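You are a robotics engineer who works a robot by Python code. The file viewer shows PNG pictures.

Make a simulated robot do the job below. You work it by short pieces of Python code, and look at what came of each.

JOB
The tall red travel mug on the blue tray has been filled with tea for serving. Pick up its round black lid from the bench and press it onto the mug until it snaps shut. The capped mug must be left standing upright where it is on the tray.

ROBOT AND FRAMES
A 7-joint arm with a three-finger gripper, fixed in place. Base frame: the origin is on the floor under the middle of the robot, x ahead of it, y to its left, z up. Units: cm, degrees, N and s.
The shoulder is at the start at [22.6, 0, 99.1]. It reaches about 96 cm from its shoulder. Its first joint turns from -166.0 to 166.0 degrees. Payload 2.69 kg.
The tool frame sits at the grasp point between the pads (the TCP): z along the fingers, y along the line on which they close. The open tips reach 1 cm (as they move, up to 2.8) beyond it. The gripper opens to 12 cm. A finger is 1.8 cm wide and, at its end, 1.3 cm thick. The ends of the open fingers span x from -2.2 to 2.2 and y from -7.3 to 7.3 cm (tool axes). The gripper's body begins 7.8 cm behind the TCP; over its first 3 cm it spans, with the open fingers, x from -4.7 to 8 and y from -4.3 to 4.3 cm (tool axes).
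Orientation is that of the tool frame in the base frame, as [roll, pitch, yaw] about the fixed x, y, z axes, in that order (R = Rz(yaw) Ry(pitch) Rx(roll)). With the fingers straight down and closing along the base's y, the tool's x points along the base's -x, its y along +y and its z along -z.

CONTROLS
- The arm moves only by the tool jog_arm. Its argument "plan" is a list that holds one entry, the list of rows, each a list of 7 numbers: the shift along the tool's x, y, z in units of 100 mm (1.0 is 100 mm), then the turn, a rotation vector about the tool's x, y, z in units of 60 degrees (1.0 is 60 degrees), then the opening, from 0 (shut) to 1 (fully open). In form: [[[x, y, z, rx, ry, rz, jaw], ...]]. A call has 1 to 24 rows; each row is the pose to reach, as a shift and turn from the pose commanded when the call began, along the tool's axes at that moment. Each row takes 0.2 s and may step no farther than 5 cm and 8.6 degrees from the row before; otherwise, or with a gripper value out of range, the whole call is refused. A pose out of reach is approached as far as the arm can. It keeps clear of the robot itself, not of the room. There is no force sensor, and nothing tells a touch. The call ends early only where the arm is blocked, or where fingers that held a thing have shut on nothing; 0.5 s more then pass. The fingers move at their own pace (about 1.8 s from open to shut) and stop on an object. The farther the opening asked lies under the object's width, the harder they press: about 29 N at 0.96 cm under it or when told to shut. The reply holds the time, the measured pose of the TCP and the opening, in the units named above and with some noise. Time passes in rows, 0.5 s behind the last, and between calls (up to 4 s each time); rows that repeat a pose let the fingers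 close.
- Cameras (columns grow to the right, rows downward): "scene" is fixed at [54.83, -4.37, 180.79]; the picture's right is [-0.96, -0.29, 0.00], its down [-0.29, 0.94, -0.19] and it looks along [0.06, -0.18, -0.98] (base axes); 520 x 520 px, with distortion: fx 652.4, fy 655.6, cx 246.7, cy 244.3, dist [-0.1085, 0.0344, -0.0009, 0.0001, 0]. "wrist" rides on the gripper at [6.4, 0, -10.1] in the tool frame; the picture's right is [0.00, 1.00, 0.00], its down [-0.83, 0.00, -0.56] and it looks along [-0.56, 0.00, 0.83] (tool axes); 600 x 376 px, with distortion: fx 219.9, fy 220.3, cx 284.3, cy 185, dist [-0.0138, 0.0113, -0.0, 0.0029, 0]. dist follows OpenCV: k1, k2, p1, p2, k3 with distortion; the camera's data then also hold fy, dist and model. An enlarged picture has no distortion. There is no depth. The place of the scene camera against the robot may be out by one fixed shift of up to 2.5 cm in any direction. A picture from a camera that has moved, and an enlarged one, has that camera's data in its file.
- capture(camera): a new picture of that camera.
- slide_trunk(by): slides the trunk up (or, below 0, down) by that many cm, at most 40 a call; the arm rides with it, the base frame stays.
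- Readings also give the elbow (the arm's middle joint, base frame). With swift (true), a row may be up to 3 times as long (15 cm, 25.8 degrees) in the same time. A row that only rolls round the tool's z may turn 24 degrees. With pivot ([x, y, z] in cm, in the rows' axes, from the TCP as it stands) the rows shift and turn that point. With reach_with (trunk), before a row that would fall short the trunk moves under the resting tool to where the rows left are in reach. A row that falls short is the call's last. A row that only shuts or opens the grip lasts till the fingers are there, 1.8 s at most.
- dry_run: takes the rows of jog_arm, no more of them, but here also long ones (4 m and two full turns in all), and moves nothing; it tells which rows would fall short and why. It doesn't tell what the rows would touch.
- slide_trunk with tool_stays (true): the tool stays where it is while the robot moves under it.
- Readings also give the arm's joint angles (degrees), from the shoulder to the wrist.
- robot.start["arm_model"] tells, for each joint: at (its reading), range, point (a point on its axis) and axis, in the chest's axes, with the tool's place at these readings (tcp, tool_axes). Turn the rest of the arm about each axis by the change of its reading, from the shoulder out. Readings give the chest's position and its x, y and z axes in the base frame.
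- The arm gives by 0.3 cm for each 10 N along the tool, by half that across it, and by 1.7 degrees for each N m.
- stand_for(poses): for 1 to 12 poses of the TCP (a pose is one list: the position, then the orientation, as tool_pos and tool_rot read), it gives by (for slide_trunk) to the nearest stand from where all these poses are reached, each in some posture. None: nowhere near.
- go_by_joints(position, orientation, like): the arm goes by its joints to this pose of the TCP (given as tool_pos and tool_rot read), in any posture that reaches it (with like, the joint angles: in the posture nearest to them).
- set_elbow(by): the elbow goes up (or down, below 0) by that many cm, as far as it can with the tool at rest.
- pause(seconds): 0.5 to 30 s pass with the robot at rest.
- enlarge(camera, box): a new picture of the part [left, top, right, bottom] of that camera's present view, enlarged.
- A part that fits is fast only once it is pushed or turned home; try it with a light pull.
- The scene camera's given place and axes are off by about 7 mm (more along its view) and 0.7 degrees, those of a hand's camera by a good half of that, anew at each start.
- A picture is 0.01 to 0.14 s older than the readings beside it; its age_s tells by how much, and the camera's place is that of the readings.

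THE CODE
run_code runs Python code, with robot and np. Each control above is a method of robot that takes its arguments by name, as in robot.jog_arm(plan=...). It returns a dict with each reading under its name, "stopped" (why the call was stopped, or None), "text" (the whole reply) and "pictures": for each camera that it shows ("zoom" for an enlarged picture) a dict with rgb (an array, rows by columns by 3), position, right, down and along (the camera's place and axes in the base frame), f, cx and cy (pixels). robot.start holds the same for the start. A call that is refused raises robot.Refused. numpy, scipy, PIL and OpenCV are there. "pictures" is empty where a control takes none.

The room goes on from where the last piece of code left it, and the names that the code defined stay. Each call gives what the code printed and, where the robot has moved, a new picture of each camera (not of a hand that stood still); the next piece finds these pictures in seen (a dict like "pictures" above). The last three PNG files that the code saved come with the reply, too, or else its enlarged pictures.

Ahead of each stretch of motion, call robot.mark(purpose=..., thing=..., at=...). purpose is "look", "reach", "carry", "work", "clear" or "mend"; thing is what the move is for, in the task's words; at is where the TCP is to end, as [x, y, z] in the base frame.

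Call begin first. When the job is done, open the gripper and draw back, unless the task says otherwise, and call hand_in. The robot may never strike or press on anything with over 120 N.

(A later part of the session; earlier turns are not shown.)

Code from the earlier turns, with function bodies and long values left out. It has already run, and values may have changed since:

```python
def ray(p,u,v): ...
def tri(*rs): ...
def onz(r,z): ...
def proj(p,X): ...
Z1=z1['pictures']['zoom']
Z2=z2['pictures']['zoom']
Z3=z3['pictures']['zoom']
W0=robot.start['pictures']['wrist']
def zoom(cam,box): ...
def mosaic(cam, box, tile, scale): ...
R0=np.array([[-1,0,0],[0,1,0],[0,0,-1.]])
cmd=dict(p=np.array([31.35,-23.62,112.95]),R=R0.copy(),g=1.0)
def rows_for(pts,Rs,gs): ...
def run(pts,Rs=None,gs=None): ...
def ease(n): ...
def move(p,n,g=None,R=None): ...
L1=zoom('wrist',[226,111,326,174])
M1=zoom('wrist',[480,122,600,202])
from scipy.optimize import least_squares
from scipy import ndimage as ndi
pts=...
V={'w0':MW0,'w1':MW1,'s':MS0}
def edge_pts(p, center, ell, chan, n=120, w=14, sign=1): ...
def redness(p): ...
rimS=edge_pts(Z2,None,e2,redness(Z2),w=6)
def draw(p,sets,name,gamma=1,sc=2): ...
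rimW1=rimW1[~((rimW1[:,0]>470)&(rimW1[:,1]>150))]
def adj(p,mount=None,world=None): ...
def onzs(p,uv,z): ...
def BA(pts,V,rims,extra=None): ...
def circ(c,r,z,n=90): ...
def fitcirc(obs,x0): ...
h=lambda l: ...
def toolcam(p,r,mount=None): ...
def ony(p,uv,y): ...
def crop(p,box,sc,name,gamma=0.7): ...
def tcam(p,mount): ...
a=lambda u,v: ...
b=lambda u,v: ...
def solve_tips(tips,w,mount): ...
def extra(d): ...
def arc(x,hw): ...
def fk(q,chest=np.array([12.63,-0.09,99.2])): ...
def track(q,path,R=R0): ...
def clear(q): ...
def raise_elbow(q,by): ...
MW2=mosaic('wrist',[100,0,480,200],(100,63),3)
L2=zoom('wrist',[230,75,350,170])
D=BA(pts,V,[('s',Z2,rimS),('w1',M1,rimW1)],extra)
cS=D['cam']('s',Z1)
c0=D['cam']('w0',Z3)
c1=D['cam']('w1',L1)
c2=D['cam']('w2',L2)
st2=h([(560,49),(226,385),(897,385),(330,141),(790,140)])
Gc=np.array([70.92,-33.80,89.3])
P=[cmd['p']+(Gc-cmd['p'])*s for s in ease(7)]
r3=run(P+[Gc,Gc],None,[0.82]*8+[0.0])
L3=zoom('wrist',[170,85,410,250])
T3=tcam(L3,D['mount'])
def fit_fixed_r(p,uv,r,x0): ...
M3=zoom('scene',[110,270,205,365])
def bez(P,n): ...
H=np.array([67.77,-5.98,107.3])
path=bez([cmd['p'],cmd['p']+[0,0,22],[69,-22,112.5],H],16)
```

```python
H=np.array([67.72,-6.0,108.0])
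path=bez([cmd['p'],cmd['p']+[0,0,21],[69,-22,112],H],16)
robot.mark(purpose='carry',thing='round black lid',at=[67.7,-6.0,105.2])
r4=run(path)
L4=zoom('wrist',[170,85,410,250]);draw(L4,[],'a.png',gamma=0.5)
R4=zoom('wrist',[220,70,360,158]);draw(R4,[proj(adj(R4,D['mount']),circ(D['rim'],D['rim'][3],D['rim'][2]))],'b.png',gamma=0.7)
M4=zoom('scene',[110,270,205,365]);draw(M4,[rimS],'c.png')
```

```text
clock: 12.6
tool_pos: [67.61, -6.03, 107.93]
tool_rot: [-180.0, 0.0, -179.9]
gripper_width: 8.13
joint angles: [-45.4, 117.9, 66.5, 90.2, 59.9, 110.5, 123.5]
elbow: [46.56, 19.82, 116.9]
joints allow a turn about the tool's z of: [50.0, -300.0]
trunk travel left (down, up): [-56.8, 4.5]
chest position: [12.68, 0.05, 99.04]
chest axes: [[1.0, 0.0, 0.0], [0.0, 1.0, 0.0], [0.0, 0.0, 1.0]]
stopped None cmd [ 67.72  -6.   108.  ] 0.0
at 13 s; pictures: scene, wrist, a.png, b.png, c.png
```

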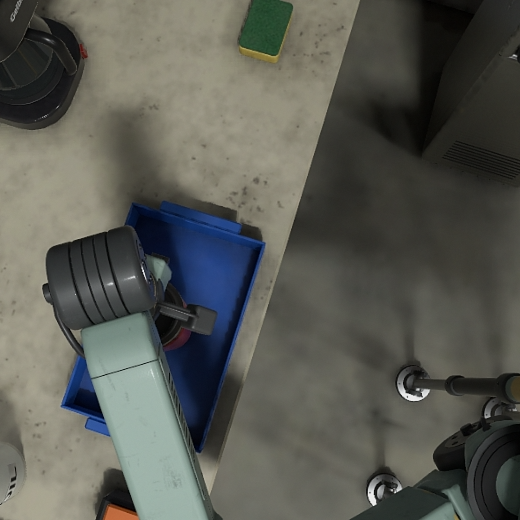

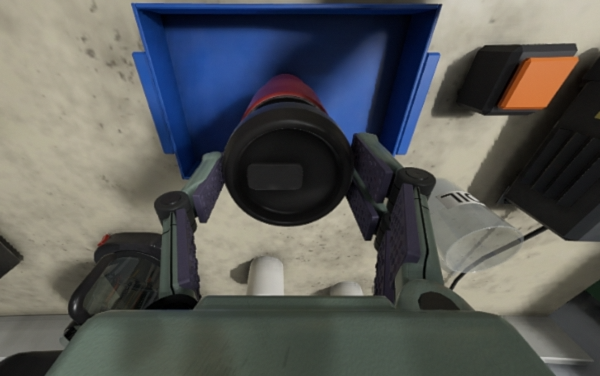

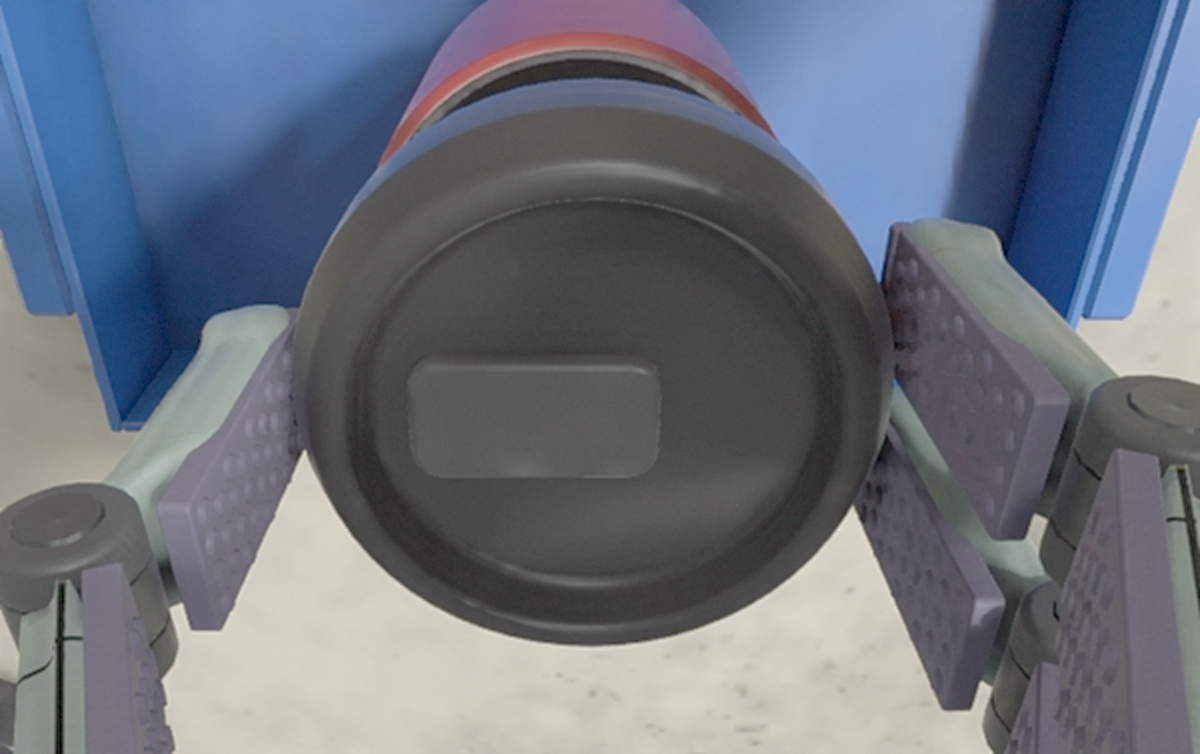

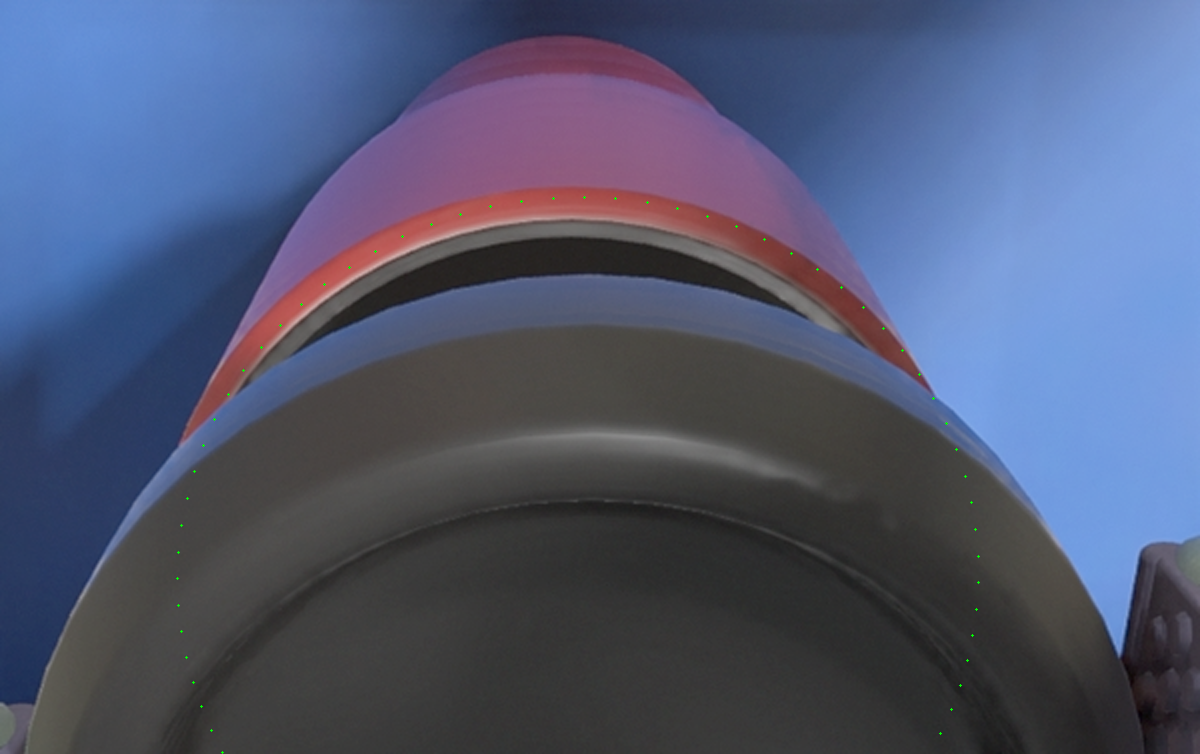

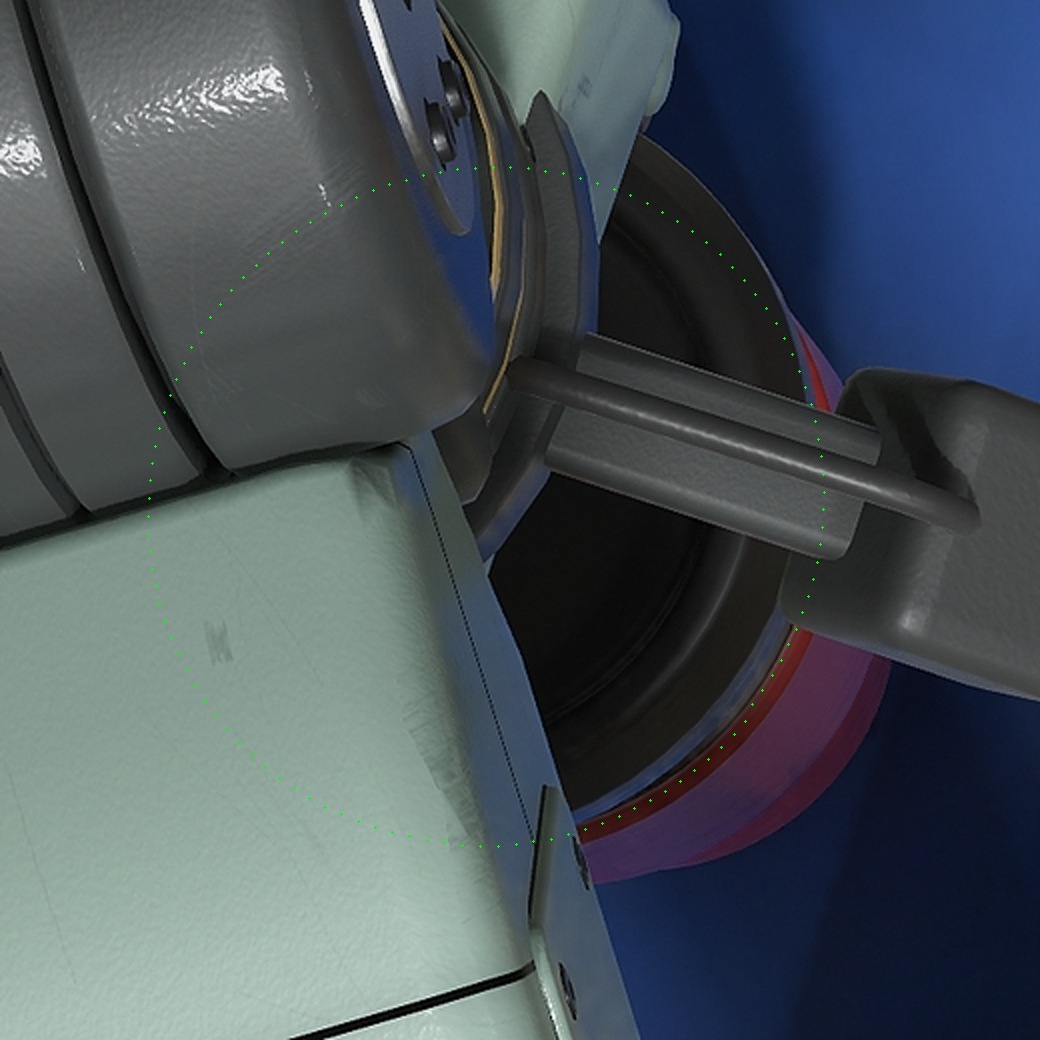

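```python
red=redness(R4)
g=np.array([(262,362),(300,322),(350,284),(400,256),(450,235),(500,221),(570,214),(640,219),(700,235),(750,257),(800,287),(850,326)])/2
cf=np.polyfit(g[:,0],g[:,1],4);rim4=[]
for u in range(130,428,6):
    v0=np.polyval(cf,u);vs=np.arange(v0-5,v0+5,.25);val=ndi.map_coordinates(red,[vs,u+0*vs],order=1)
    rim4.append((u,vs[np.argmin(ndi.gaussian_filter1d(val,3,order=1))]))
rim4=np.array(rim4)
T4=tcam(R4,D['mount'])
def fit_xy(p,uv,r,z,x0):
    P=onzs(p,np.array(uv,float),z);s=least_squares(lambda x:np.linalg.norm(P[:,:2]-x,axis=1)-r,x0);return s.x.round(3),np.abs(s.fun).max().round(3)
print('rim in tool',fit_xy(T4,rim4,3.79,107.95-101.74,[0,0]),fit_fixed_r(T4,rim4,3.79,[0,0,6])[0])
print('rim in world',fit_xy(adj(R4,D['mount']),rim4,3.79,101.74,[67.7,-6]),R4['position'],R4['right'],R4['along'])
sb=h([(595,274),(400,304),(300,352),(200,428),(800,308),(900,366)])
print('skirt bottom in tool',fit_xy(T4,sb,4.03,2.64,[0,0]))
print('skirt bottom in world',fit_xy(adj(R4,D['mount']),sb,4.03,adj(R4,D['mount'])['position'][2]-10.525-2.64,[67.7,-6]))
cM=D['cam']('s',M4)
print('lid by scene',fit_xy(cM,h([(645,133),(700,180),(760,258),(800,365),(770,640),(700,728),(600,798)]),4.04,107.95-1.21,[67.7,-6]))
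draw(R4,[rim4,sb],'a.png',gamma=0.7)
```

```text
rim in tool (array([-0.188, -0.022]), np.float64(0.051)) [-0.27 -0.02  6.67]
rim in world (array([67.924, -6.075]), np.float64(0.051)) [ 61.27  -6.02 118.11] [-0.0065  1.      0.    ] [ 0.5571  0.0036 -0.8305]
skirt bottom in tool (array([-0.067,  0.053]), np.float64(0.021))
skirt bottom in world (array([67.793, -5.999]), np.float64(0.021))
lid by scene (array([67.646, -6.015]), np.float64(0.05))
at 13 s; pictures: a.png
```

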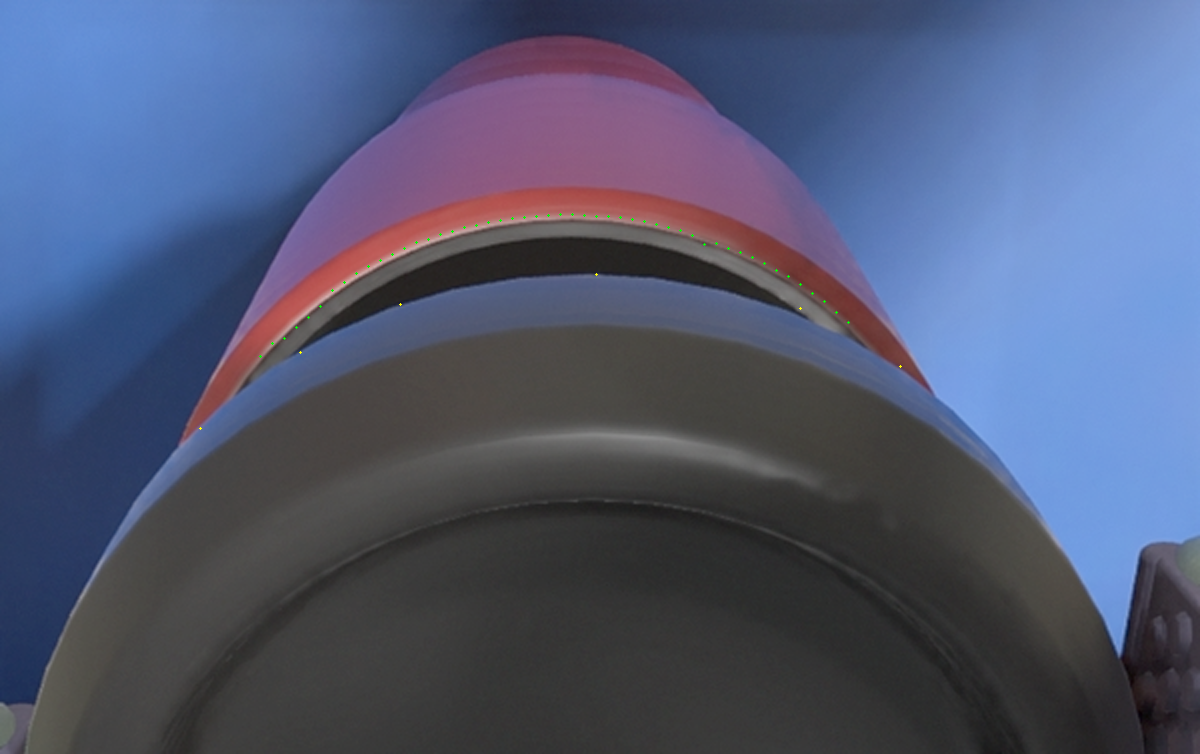

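```python
robot.mark(purpose='carry',thing='round black lid',at=[67.8,-6.05,104.5])
S=np.array([67.845,-6.05,104.5]);p0=cmd['p'].copy()
P=[np.r_[p0[:2]+(S[:2]-p0[:2])*min(1,2.5*s),p0[2]+(S[2]-p0[2])*s] for s in ease(7)]
r5=run(P)
L5=zoom('wrist',[170,85,410,250]);draw(L5,[],'a.png',gamma=0.5)
R5=zoom('wrist',[220,60,360,148]);draw(R5,[],'b.png',gamma=0.7);print(R5['position'],R5['along'])
M5=zoom('scene',[110,270,205,365]);draw(M5,[rimS],'c.png')
```

```text
clock: 14.3
tool_pos: [67.83, -6.03, 105.03]
tool_rot: [-179.8, 0.4, -179.8]
gripper_width: 8.13
joint angles: [-46.2, 115.3, 67.8, 94.3, 61.9, 107.6, 122.3]
elbow: [47.09, 20.73, 115.92]
joints allow a turn about the tool's z of: [50.0, -300.0]
trunk travel left (down, up): [-56.8, 4.5]
chest position: [12.63, 0.06, 99.07]
chest axes: [[1.0, 0.0, 0.0007], [0.0, 1.0, -0.0002], [-0.0007, 0.0002, 1.0]]
stopped None cmd [ 67.84  -6.05 104.5 ] 0.0
[ 61.32  -6.02 114.97] [ 0.563   0.0011 -0.8265]
at 14 s; pictures: scene, wrist, a.png, b.png, c.png
```

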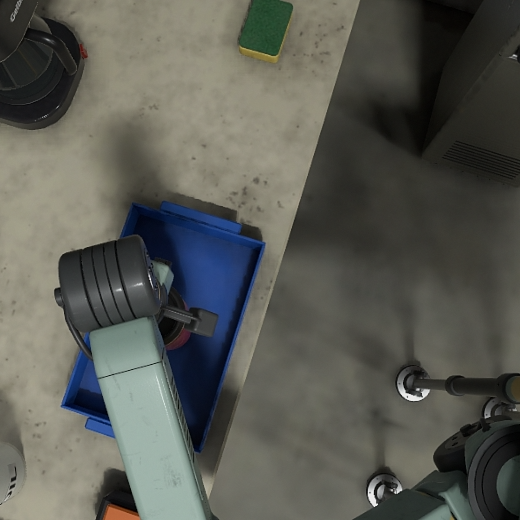

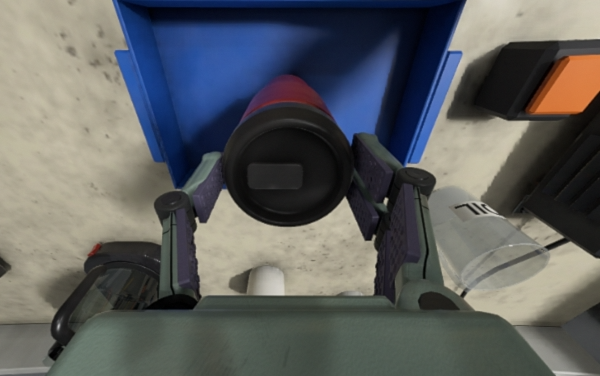

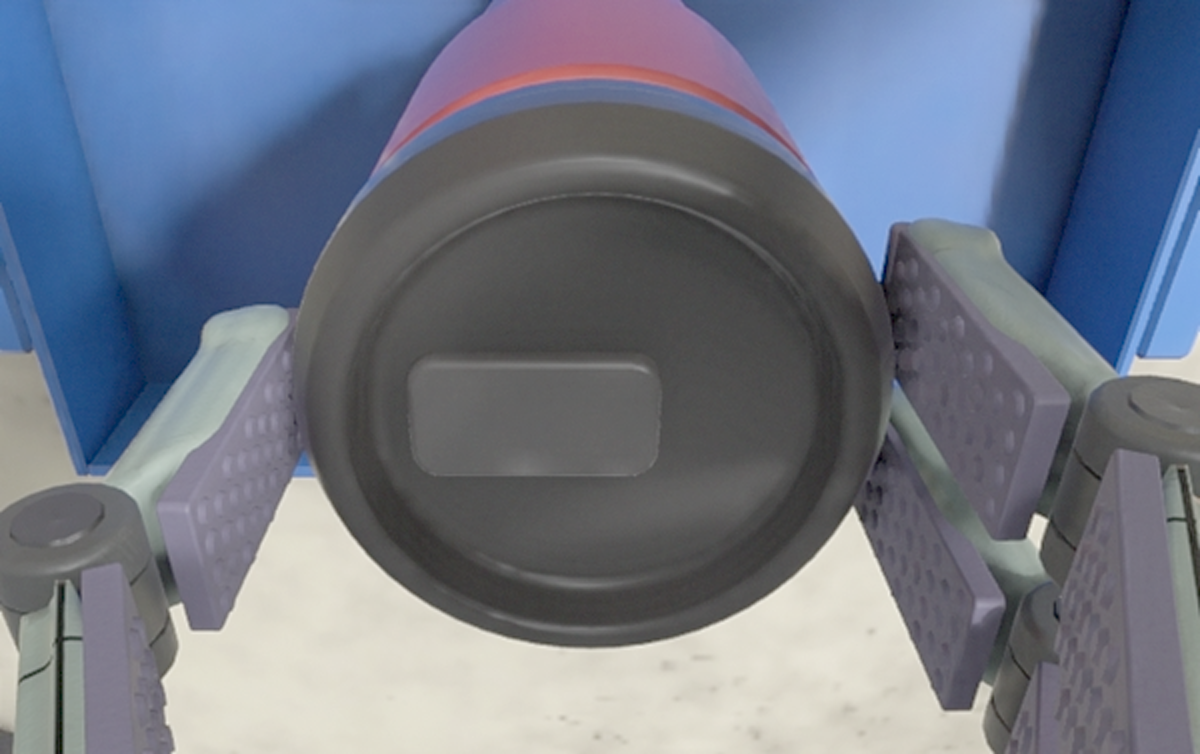

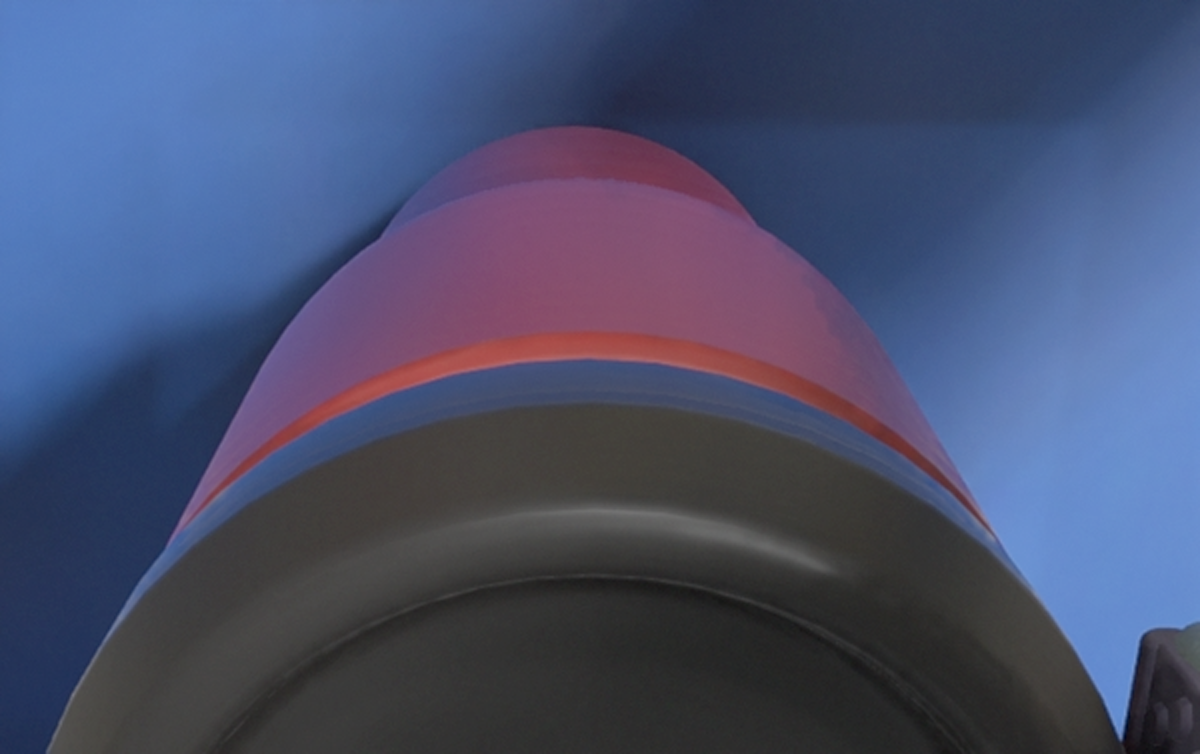

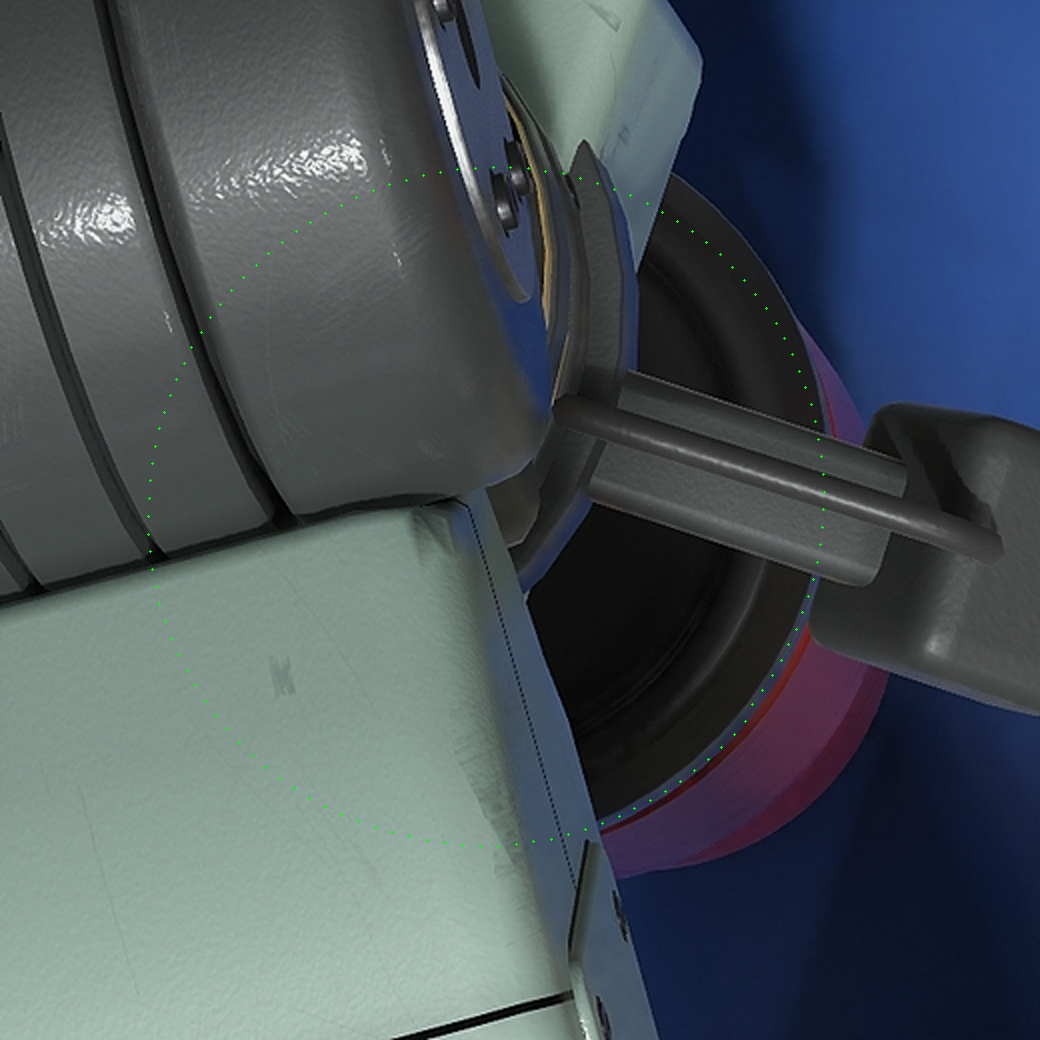

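```python
robot.mark(purpose='work',thing='round black lid',at=[67.8,-6.05,104.3])
r6=move([67.83,-6.05,103.3],5)
L6=zoom('wrist',[170,85,410,250]);draw(L6,[],'a.png',gamma=0.5)
R6=zoom('wrist',[220,60,360,148]);draw(R6,[],'b.png',gamma=0.7);print(R6['position'],R6['along'])
M6=zoom('scene',[110,270,205,365]);draw(M6,[rimS],'c.png')
```

```text
clock: 15.6
tool_pos: [67.7, -6.07, 104.12]
tool_rot: [179.9, 0.3, -179.9]
gripper_width: 8.13
joint angles: [-46.3, 114.7, 68.3, 95.3, 62.3, 107.2, 121.9]
elbow: [47.25, 21.13, 115.3]
joints allow a turn about the tool's z of: [50.0, -300.0]
trunk travel left (down, up): [-56.8, 4.5]
chest position: [12.53, -0.02, 99.13]
chest axes: [[1.0, 0.0, 0.0015], [0.0, 1.0, -0.0001], [-0.0015, 0.0001, 1.0]]
stopped None cmd [ 67.83  -6.05 103.3 ] 0.0
[ 61.24  -6.17 114.12] [ 0.5585  0.0047 -0.8294]
at 16 s; pictures: scene, wrist, a.png, b.png, c.png
```

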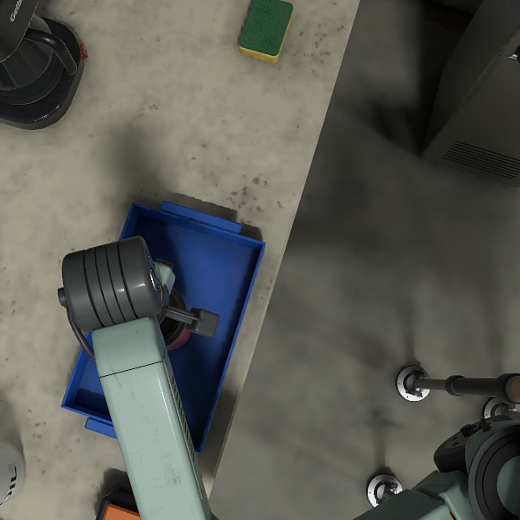

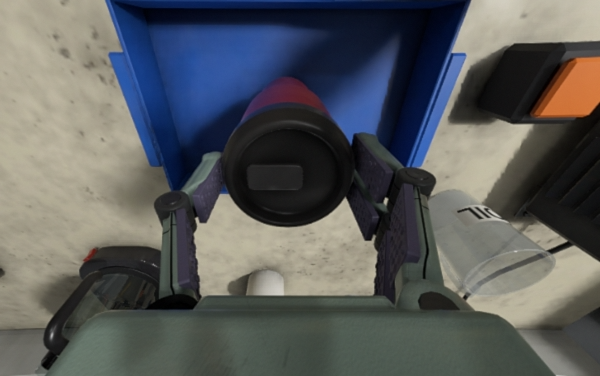

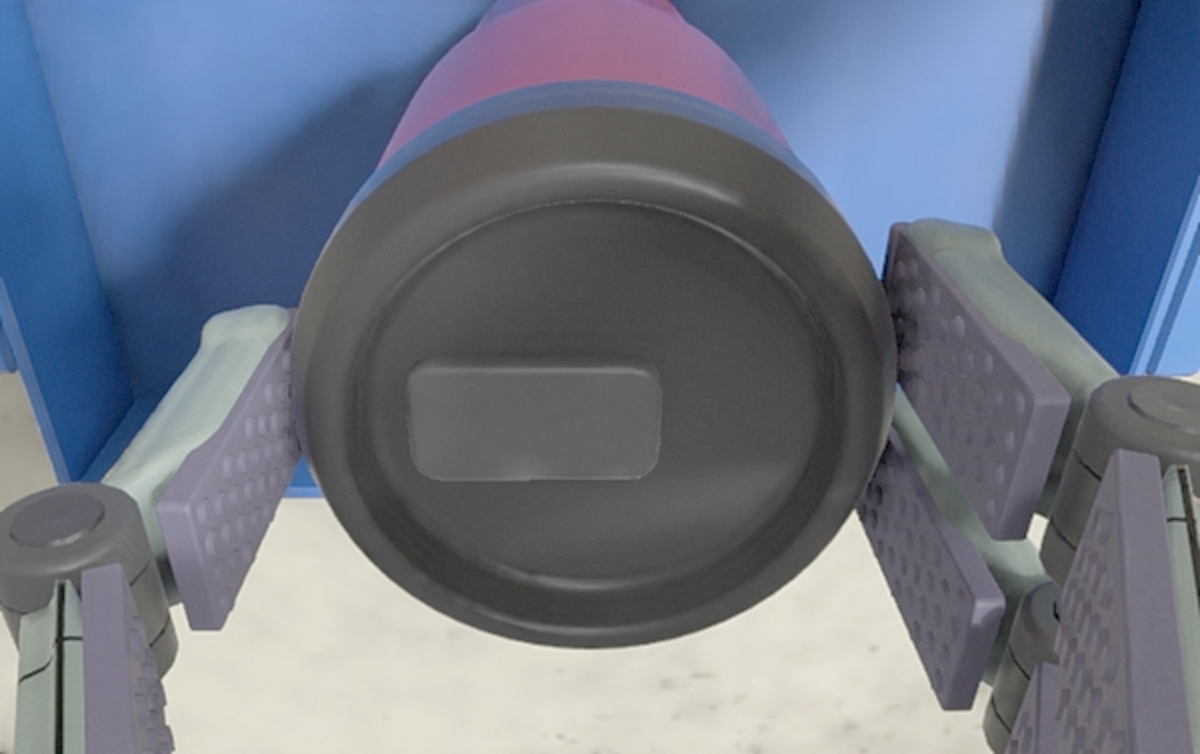

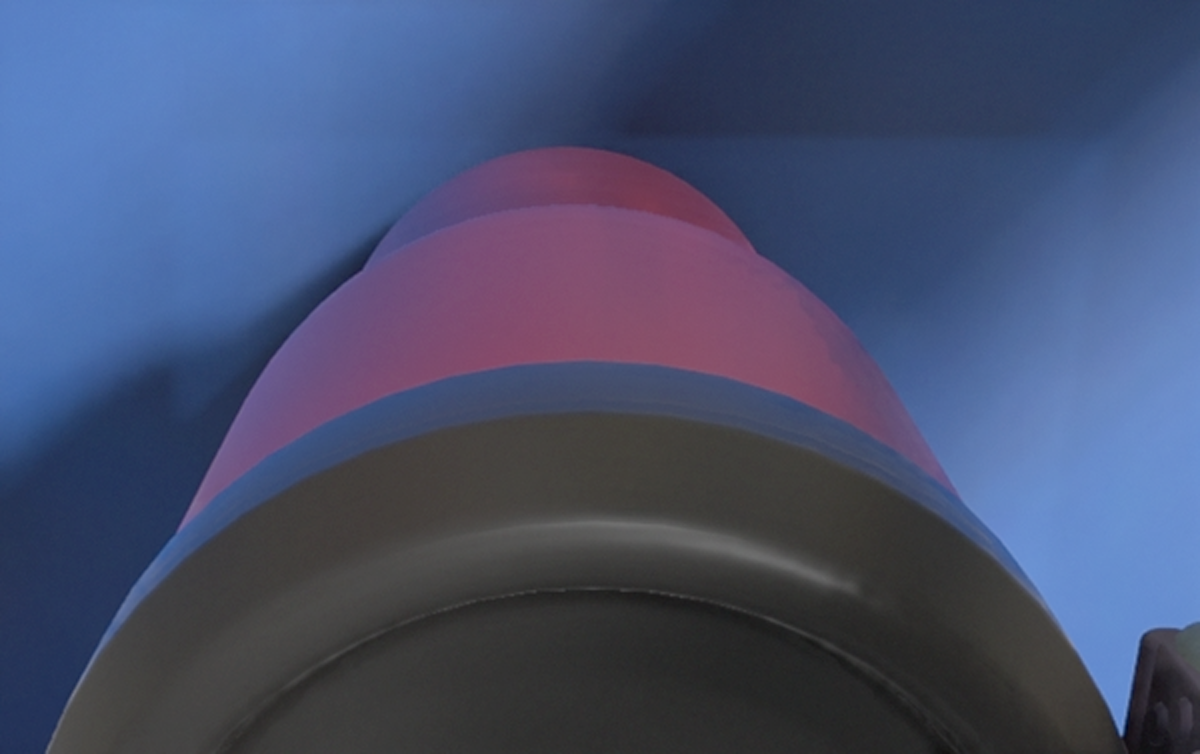

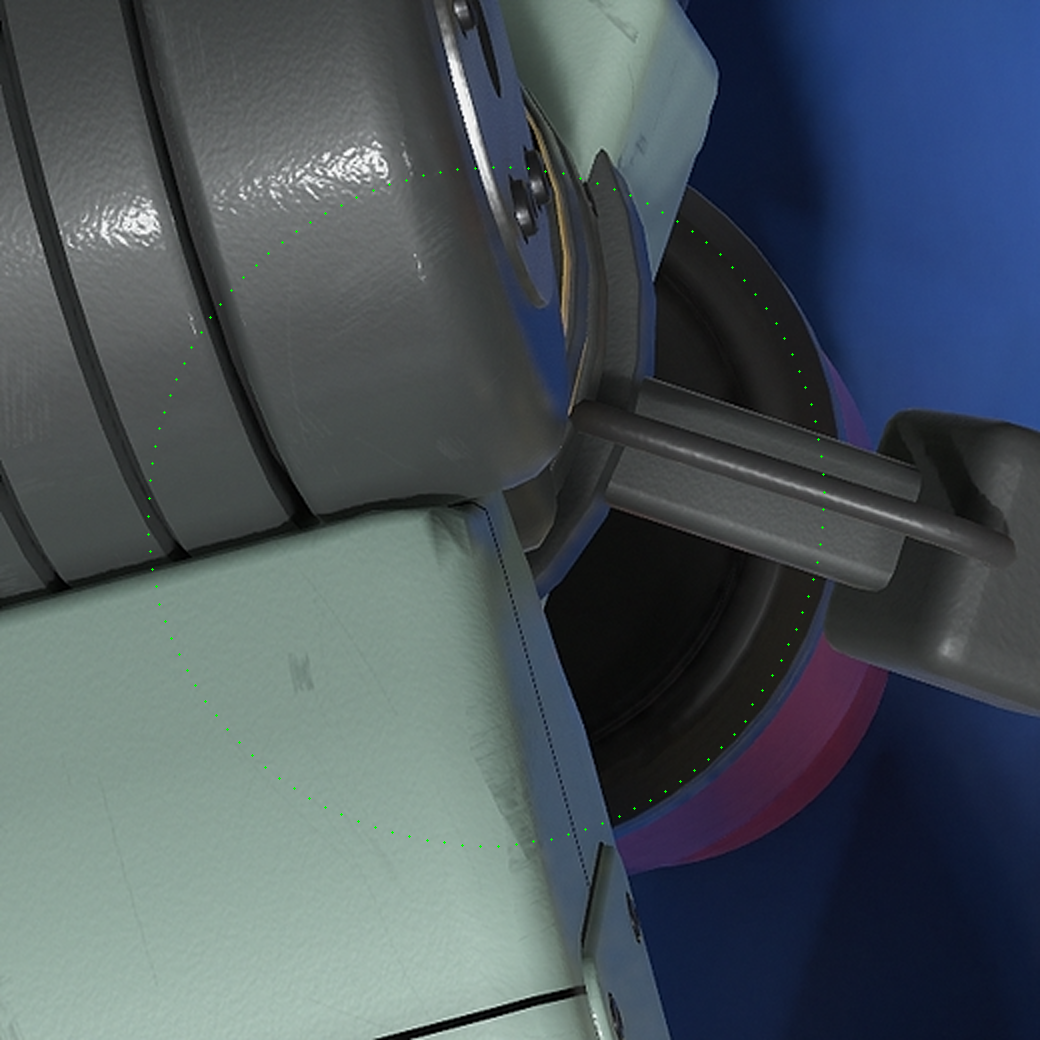

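```python
robot.mark(purpose='work',thing='round black lid',at=[67.8,-6.05,104.0])
r7=move([67.88,-6.03,102.75],3)
L7=zoom('wrist',[170,85,410,250]);draw(L7,[],'a.png',gamma=0.5)
R7=zoom('wrist',[220,60,360,148]);draw(R7,[],'b.png',gamma=0.7);print(R7['position'],R7['along'])
M7=zoom('scene',[110,270,205,365]);draw(M7,[rimS],'c.png')
```

```text
clock: 16.5
tool_pos: [67.73, -6.01, 103.79]
tool_rot: [-180.0, 0.5, -180.0]
gripper_width: 8.13
joint angles: [-46.4, 114.4, 68.5, 95.6, 62.6, 106.9, 121.9]
elbow: [47.41, 21.16, 115.4]
joints allow a turn about the tool's z of: [50.0, -300.0]
trunk travel left (down, up): [-56.8, 4.5]
chest position: [12.49, -0.02, 99.13]
chest axes: [[1.0, 0.0, 0.002], [0.0, 1.0, -0.0001], [-0.002, 0.0001, 1.0]]
stopped None cmd [ 67.88  -6.03 102.75] 0.0
[ 61.19  -6.01 113.95] [ 0.5606  0.0044 -0.8281]
at 17 s; pictures: scene, wrist, a.png, b.png, c.png
```

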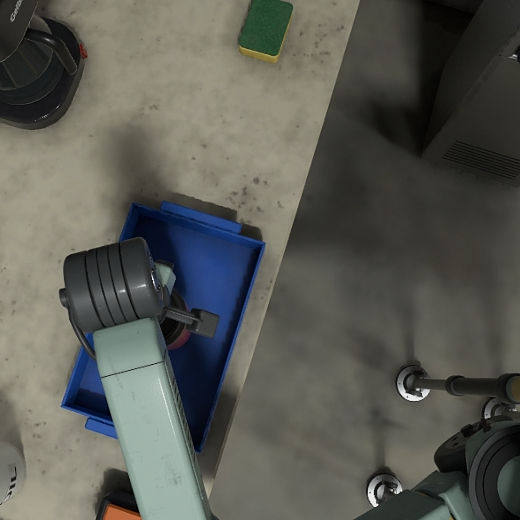

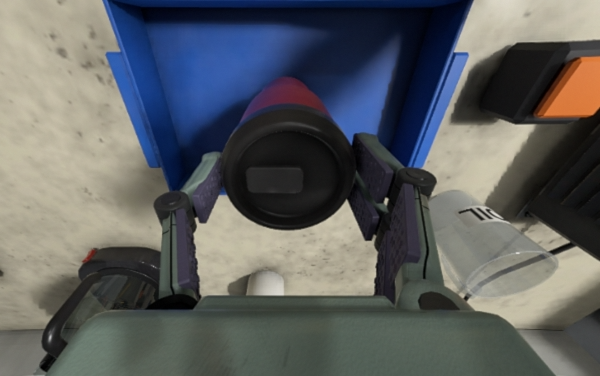

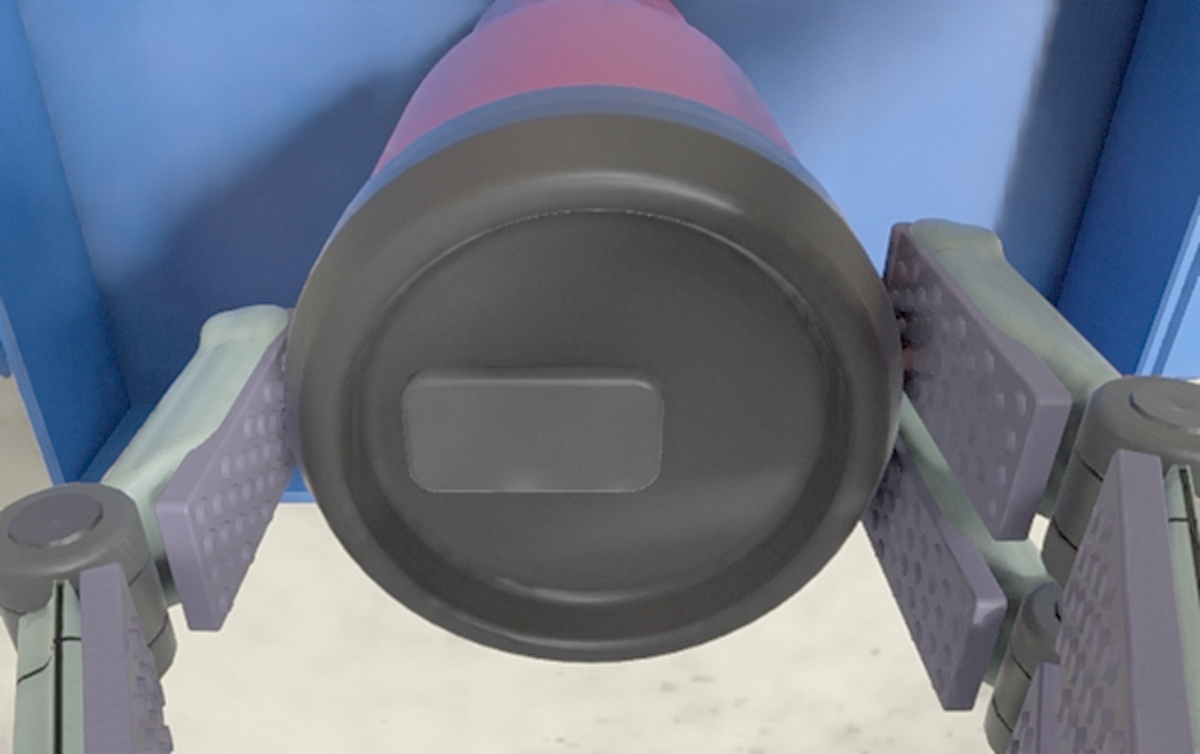

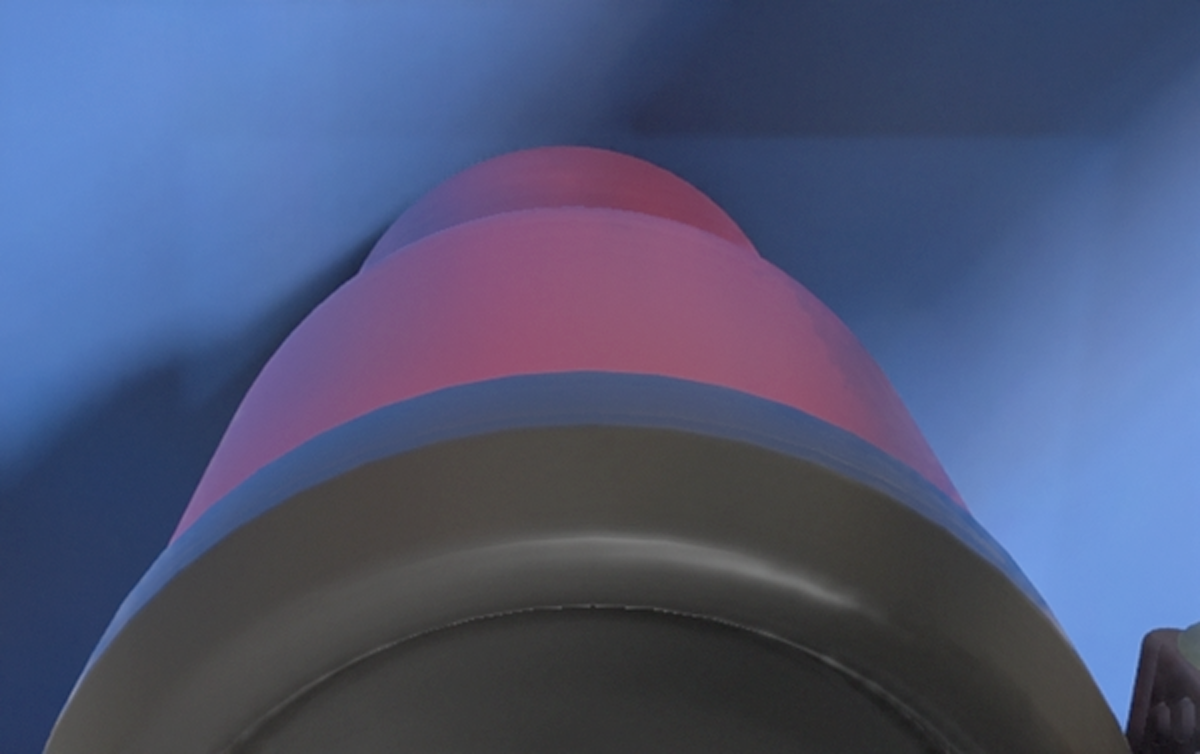

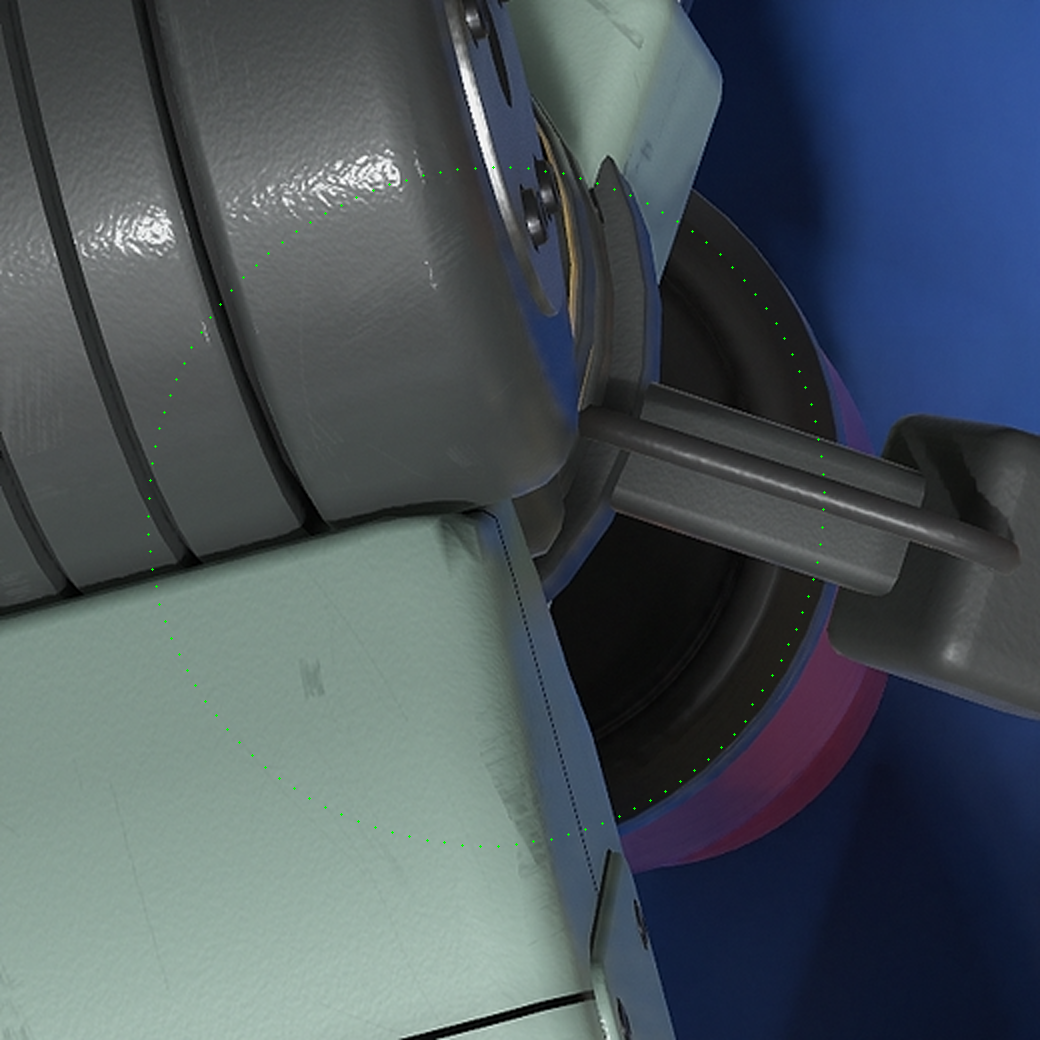

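```python
robot.mark(purpose='work',thing='round black lid',at=[67.8,-6.05,104.5])
r8=move([67.84,-6.05,104.7],6)
L8=zoom('wrist',[170,85,410,250]);draw(L8,[],'a.png',gamma=0.5)
R8=zoom('wrist',[220,60,360,148]);draw(R8,[],'b.png',gamma=0.7);print(R8['position'],R8['along'])
M8=zoom('scene',[110,270,205,365]);draw(M8,[rimS],'c.png')
```

```text
clock: 18.0
tool_pos: [67.94, -6.1, 104.52]
tool_rot: [180.0, -0.1, -180.0]
gripper_width: 8.13
joint angles: [-46.1, 115.0, 68.1, 94.4, 62.0, 107.8, 122.2]
elbow: [47.17, 20.8, 115.56]
joints allow a turn about the tool's z of: [50.0, -300.0]
trunk travel left (down, up): [-56.8, 4.5]
chest position: [12.51, -0.05, 99.21]
chest axes: [[1.0, 0.0, -0.0006], [0.0, 1.0, 0.0], [0.0006, 0.0, 1.0]]
stopped None cmd [ 67.84  -6.05 104.7 ] 0.0
[ 61.46  -6.13 114.63] [ 0.5552  0.0036 -0.8317]
at 18 s; pictures: scene, wrist, a.png, b.png, c.png
```

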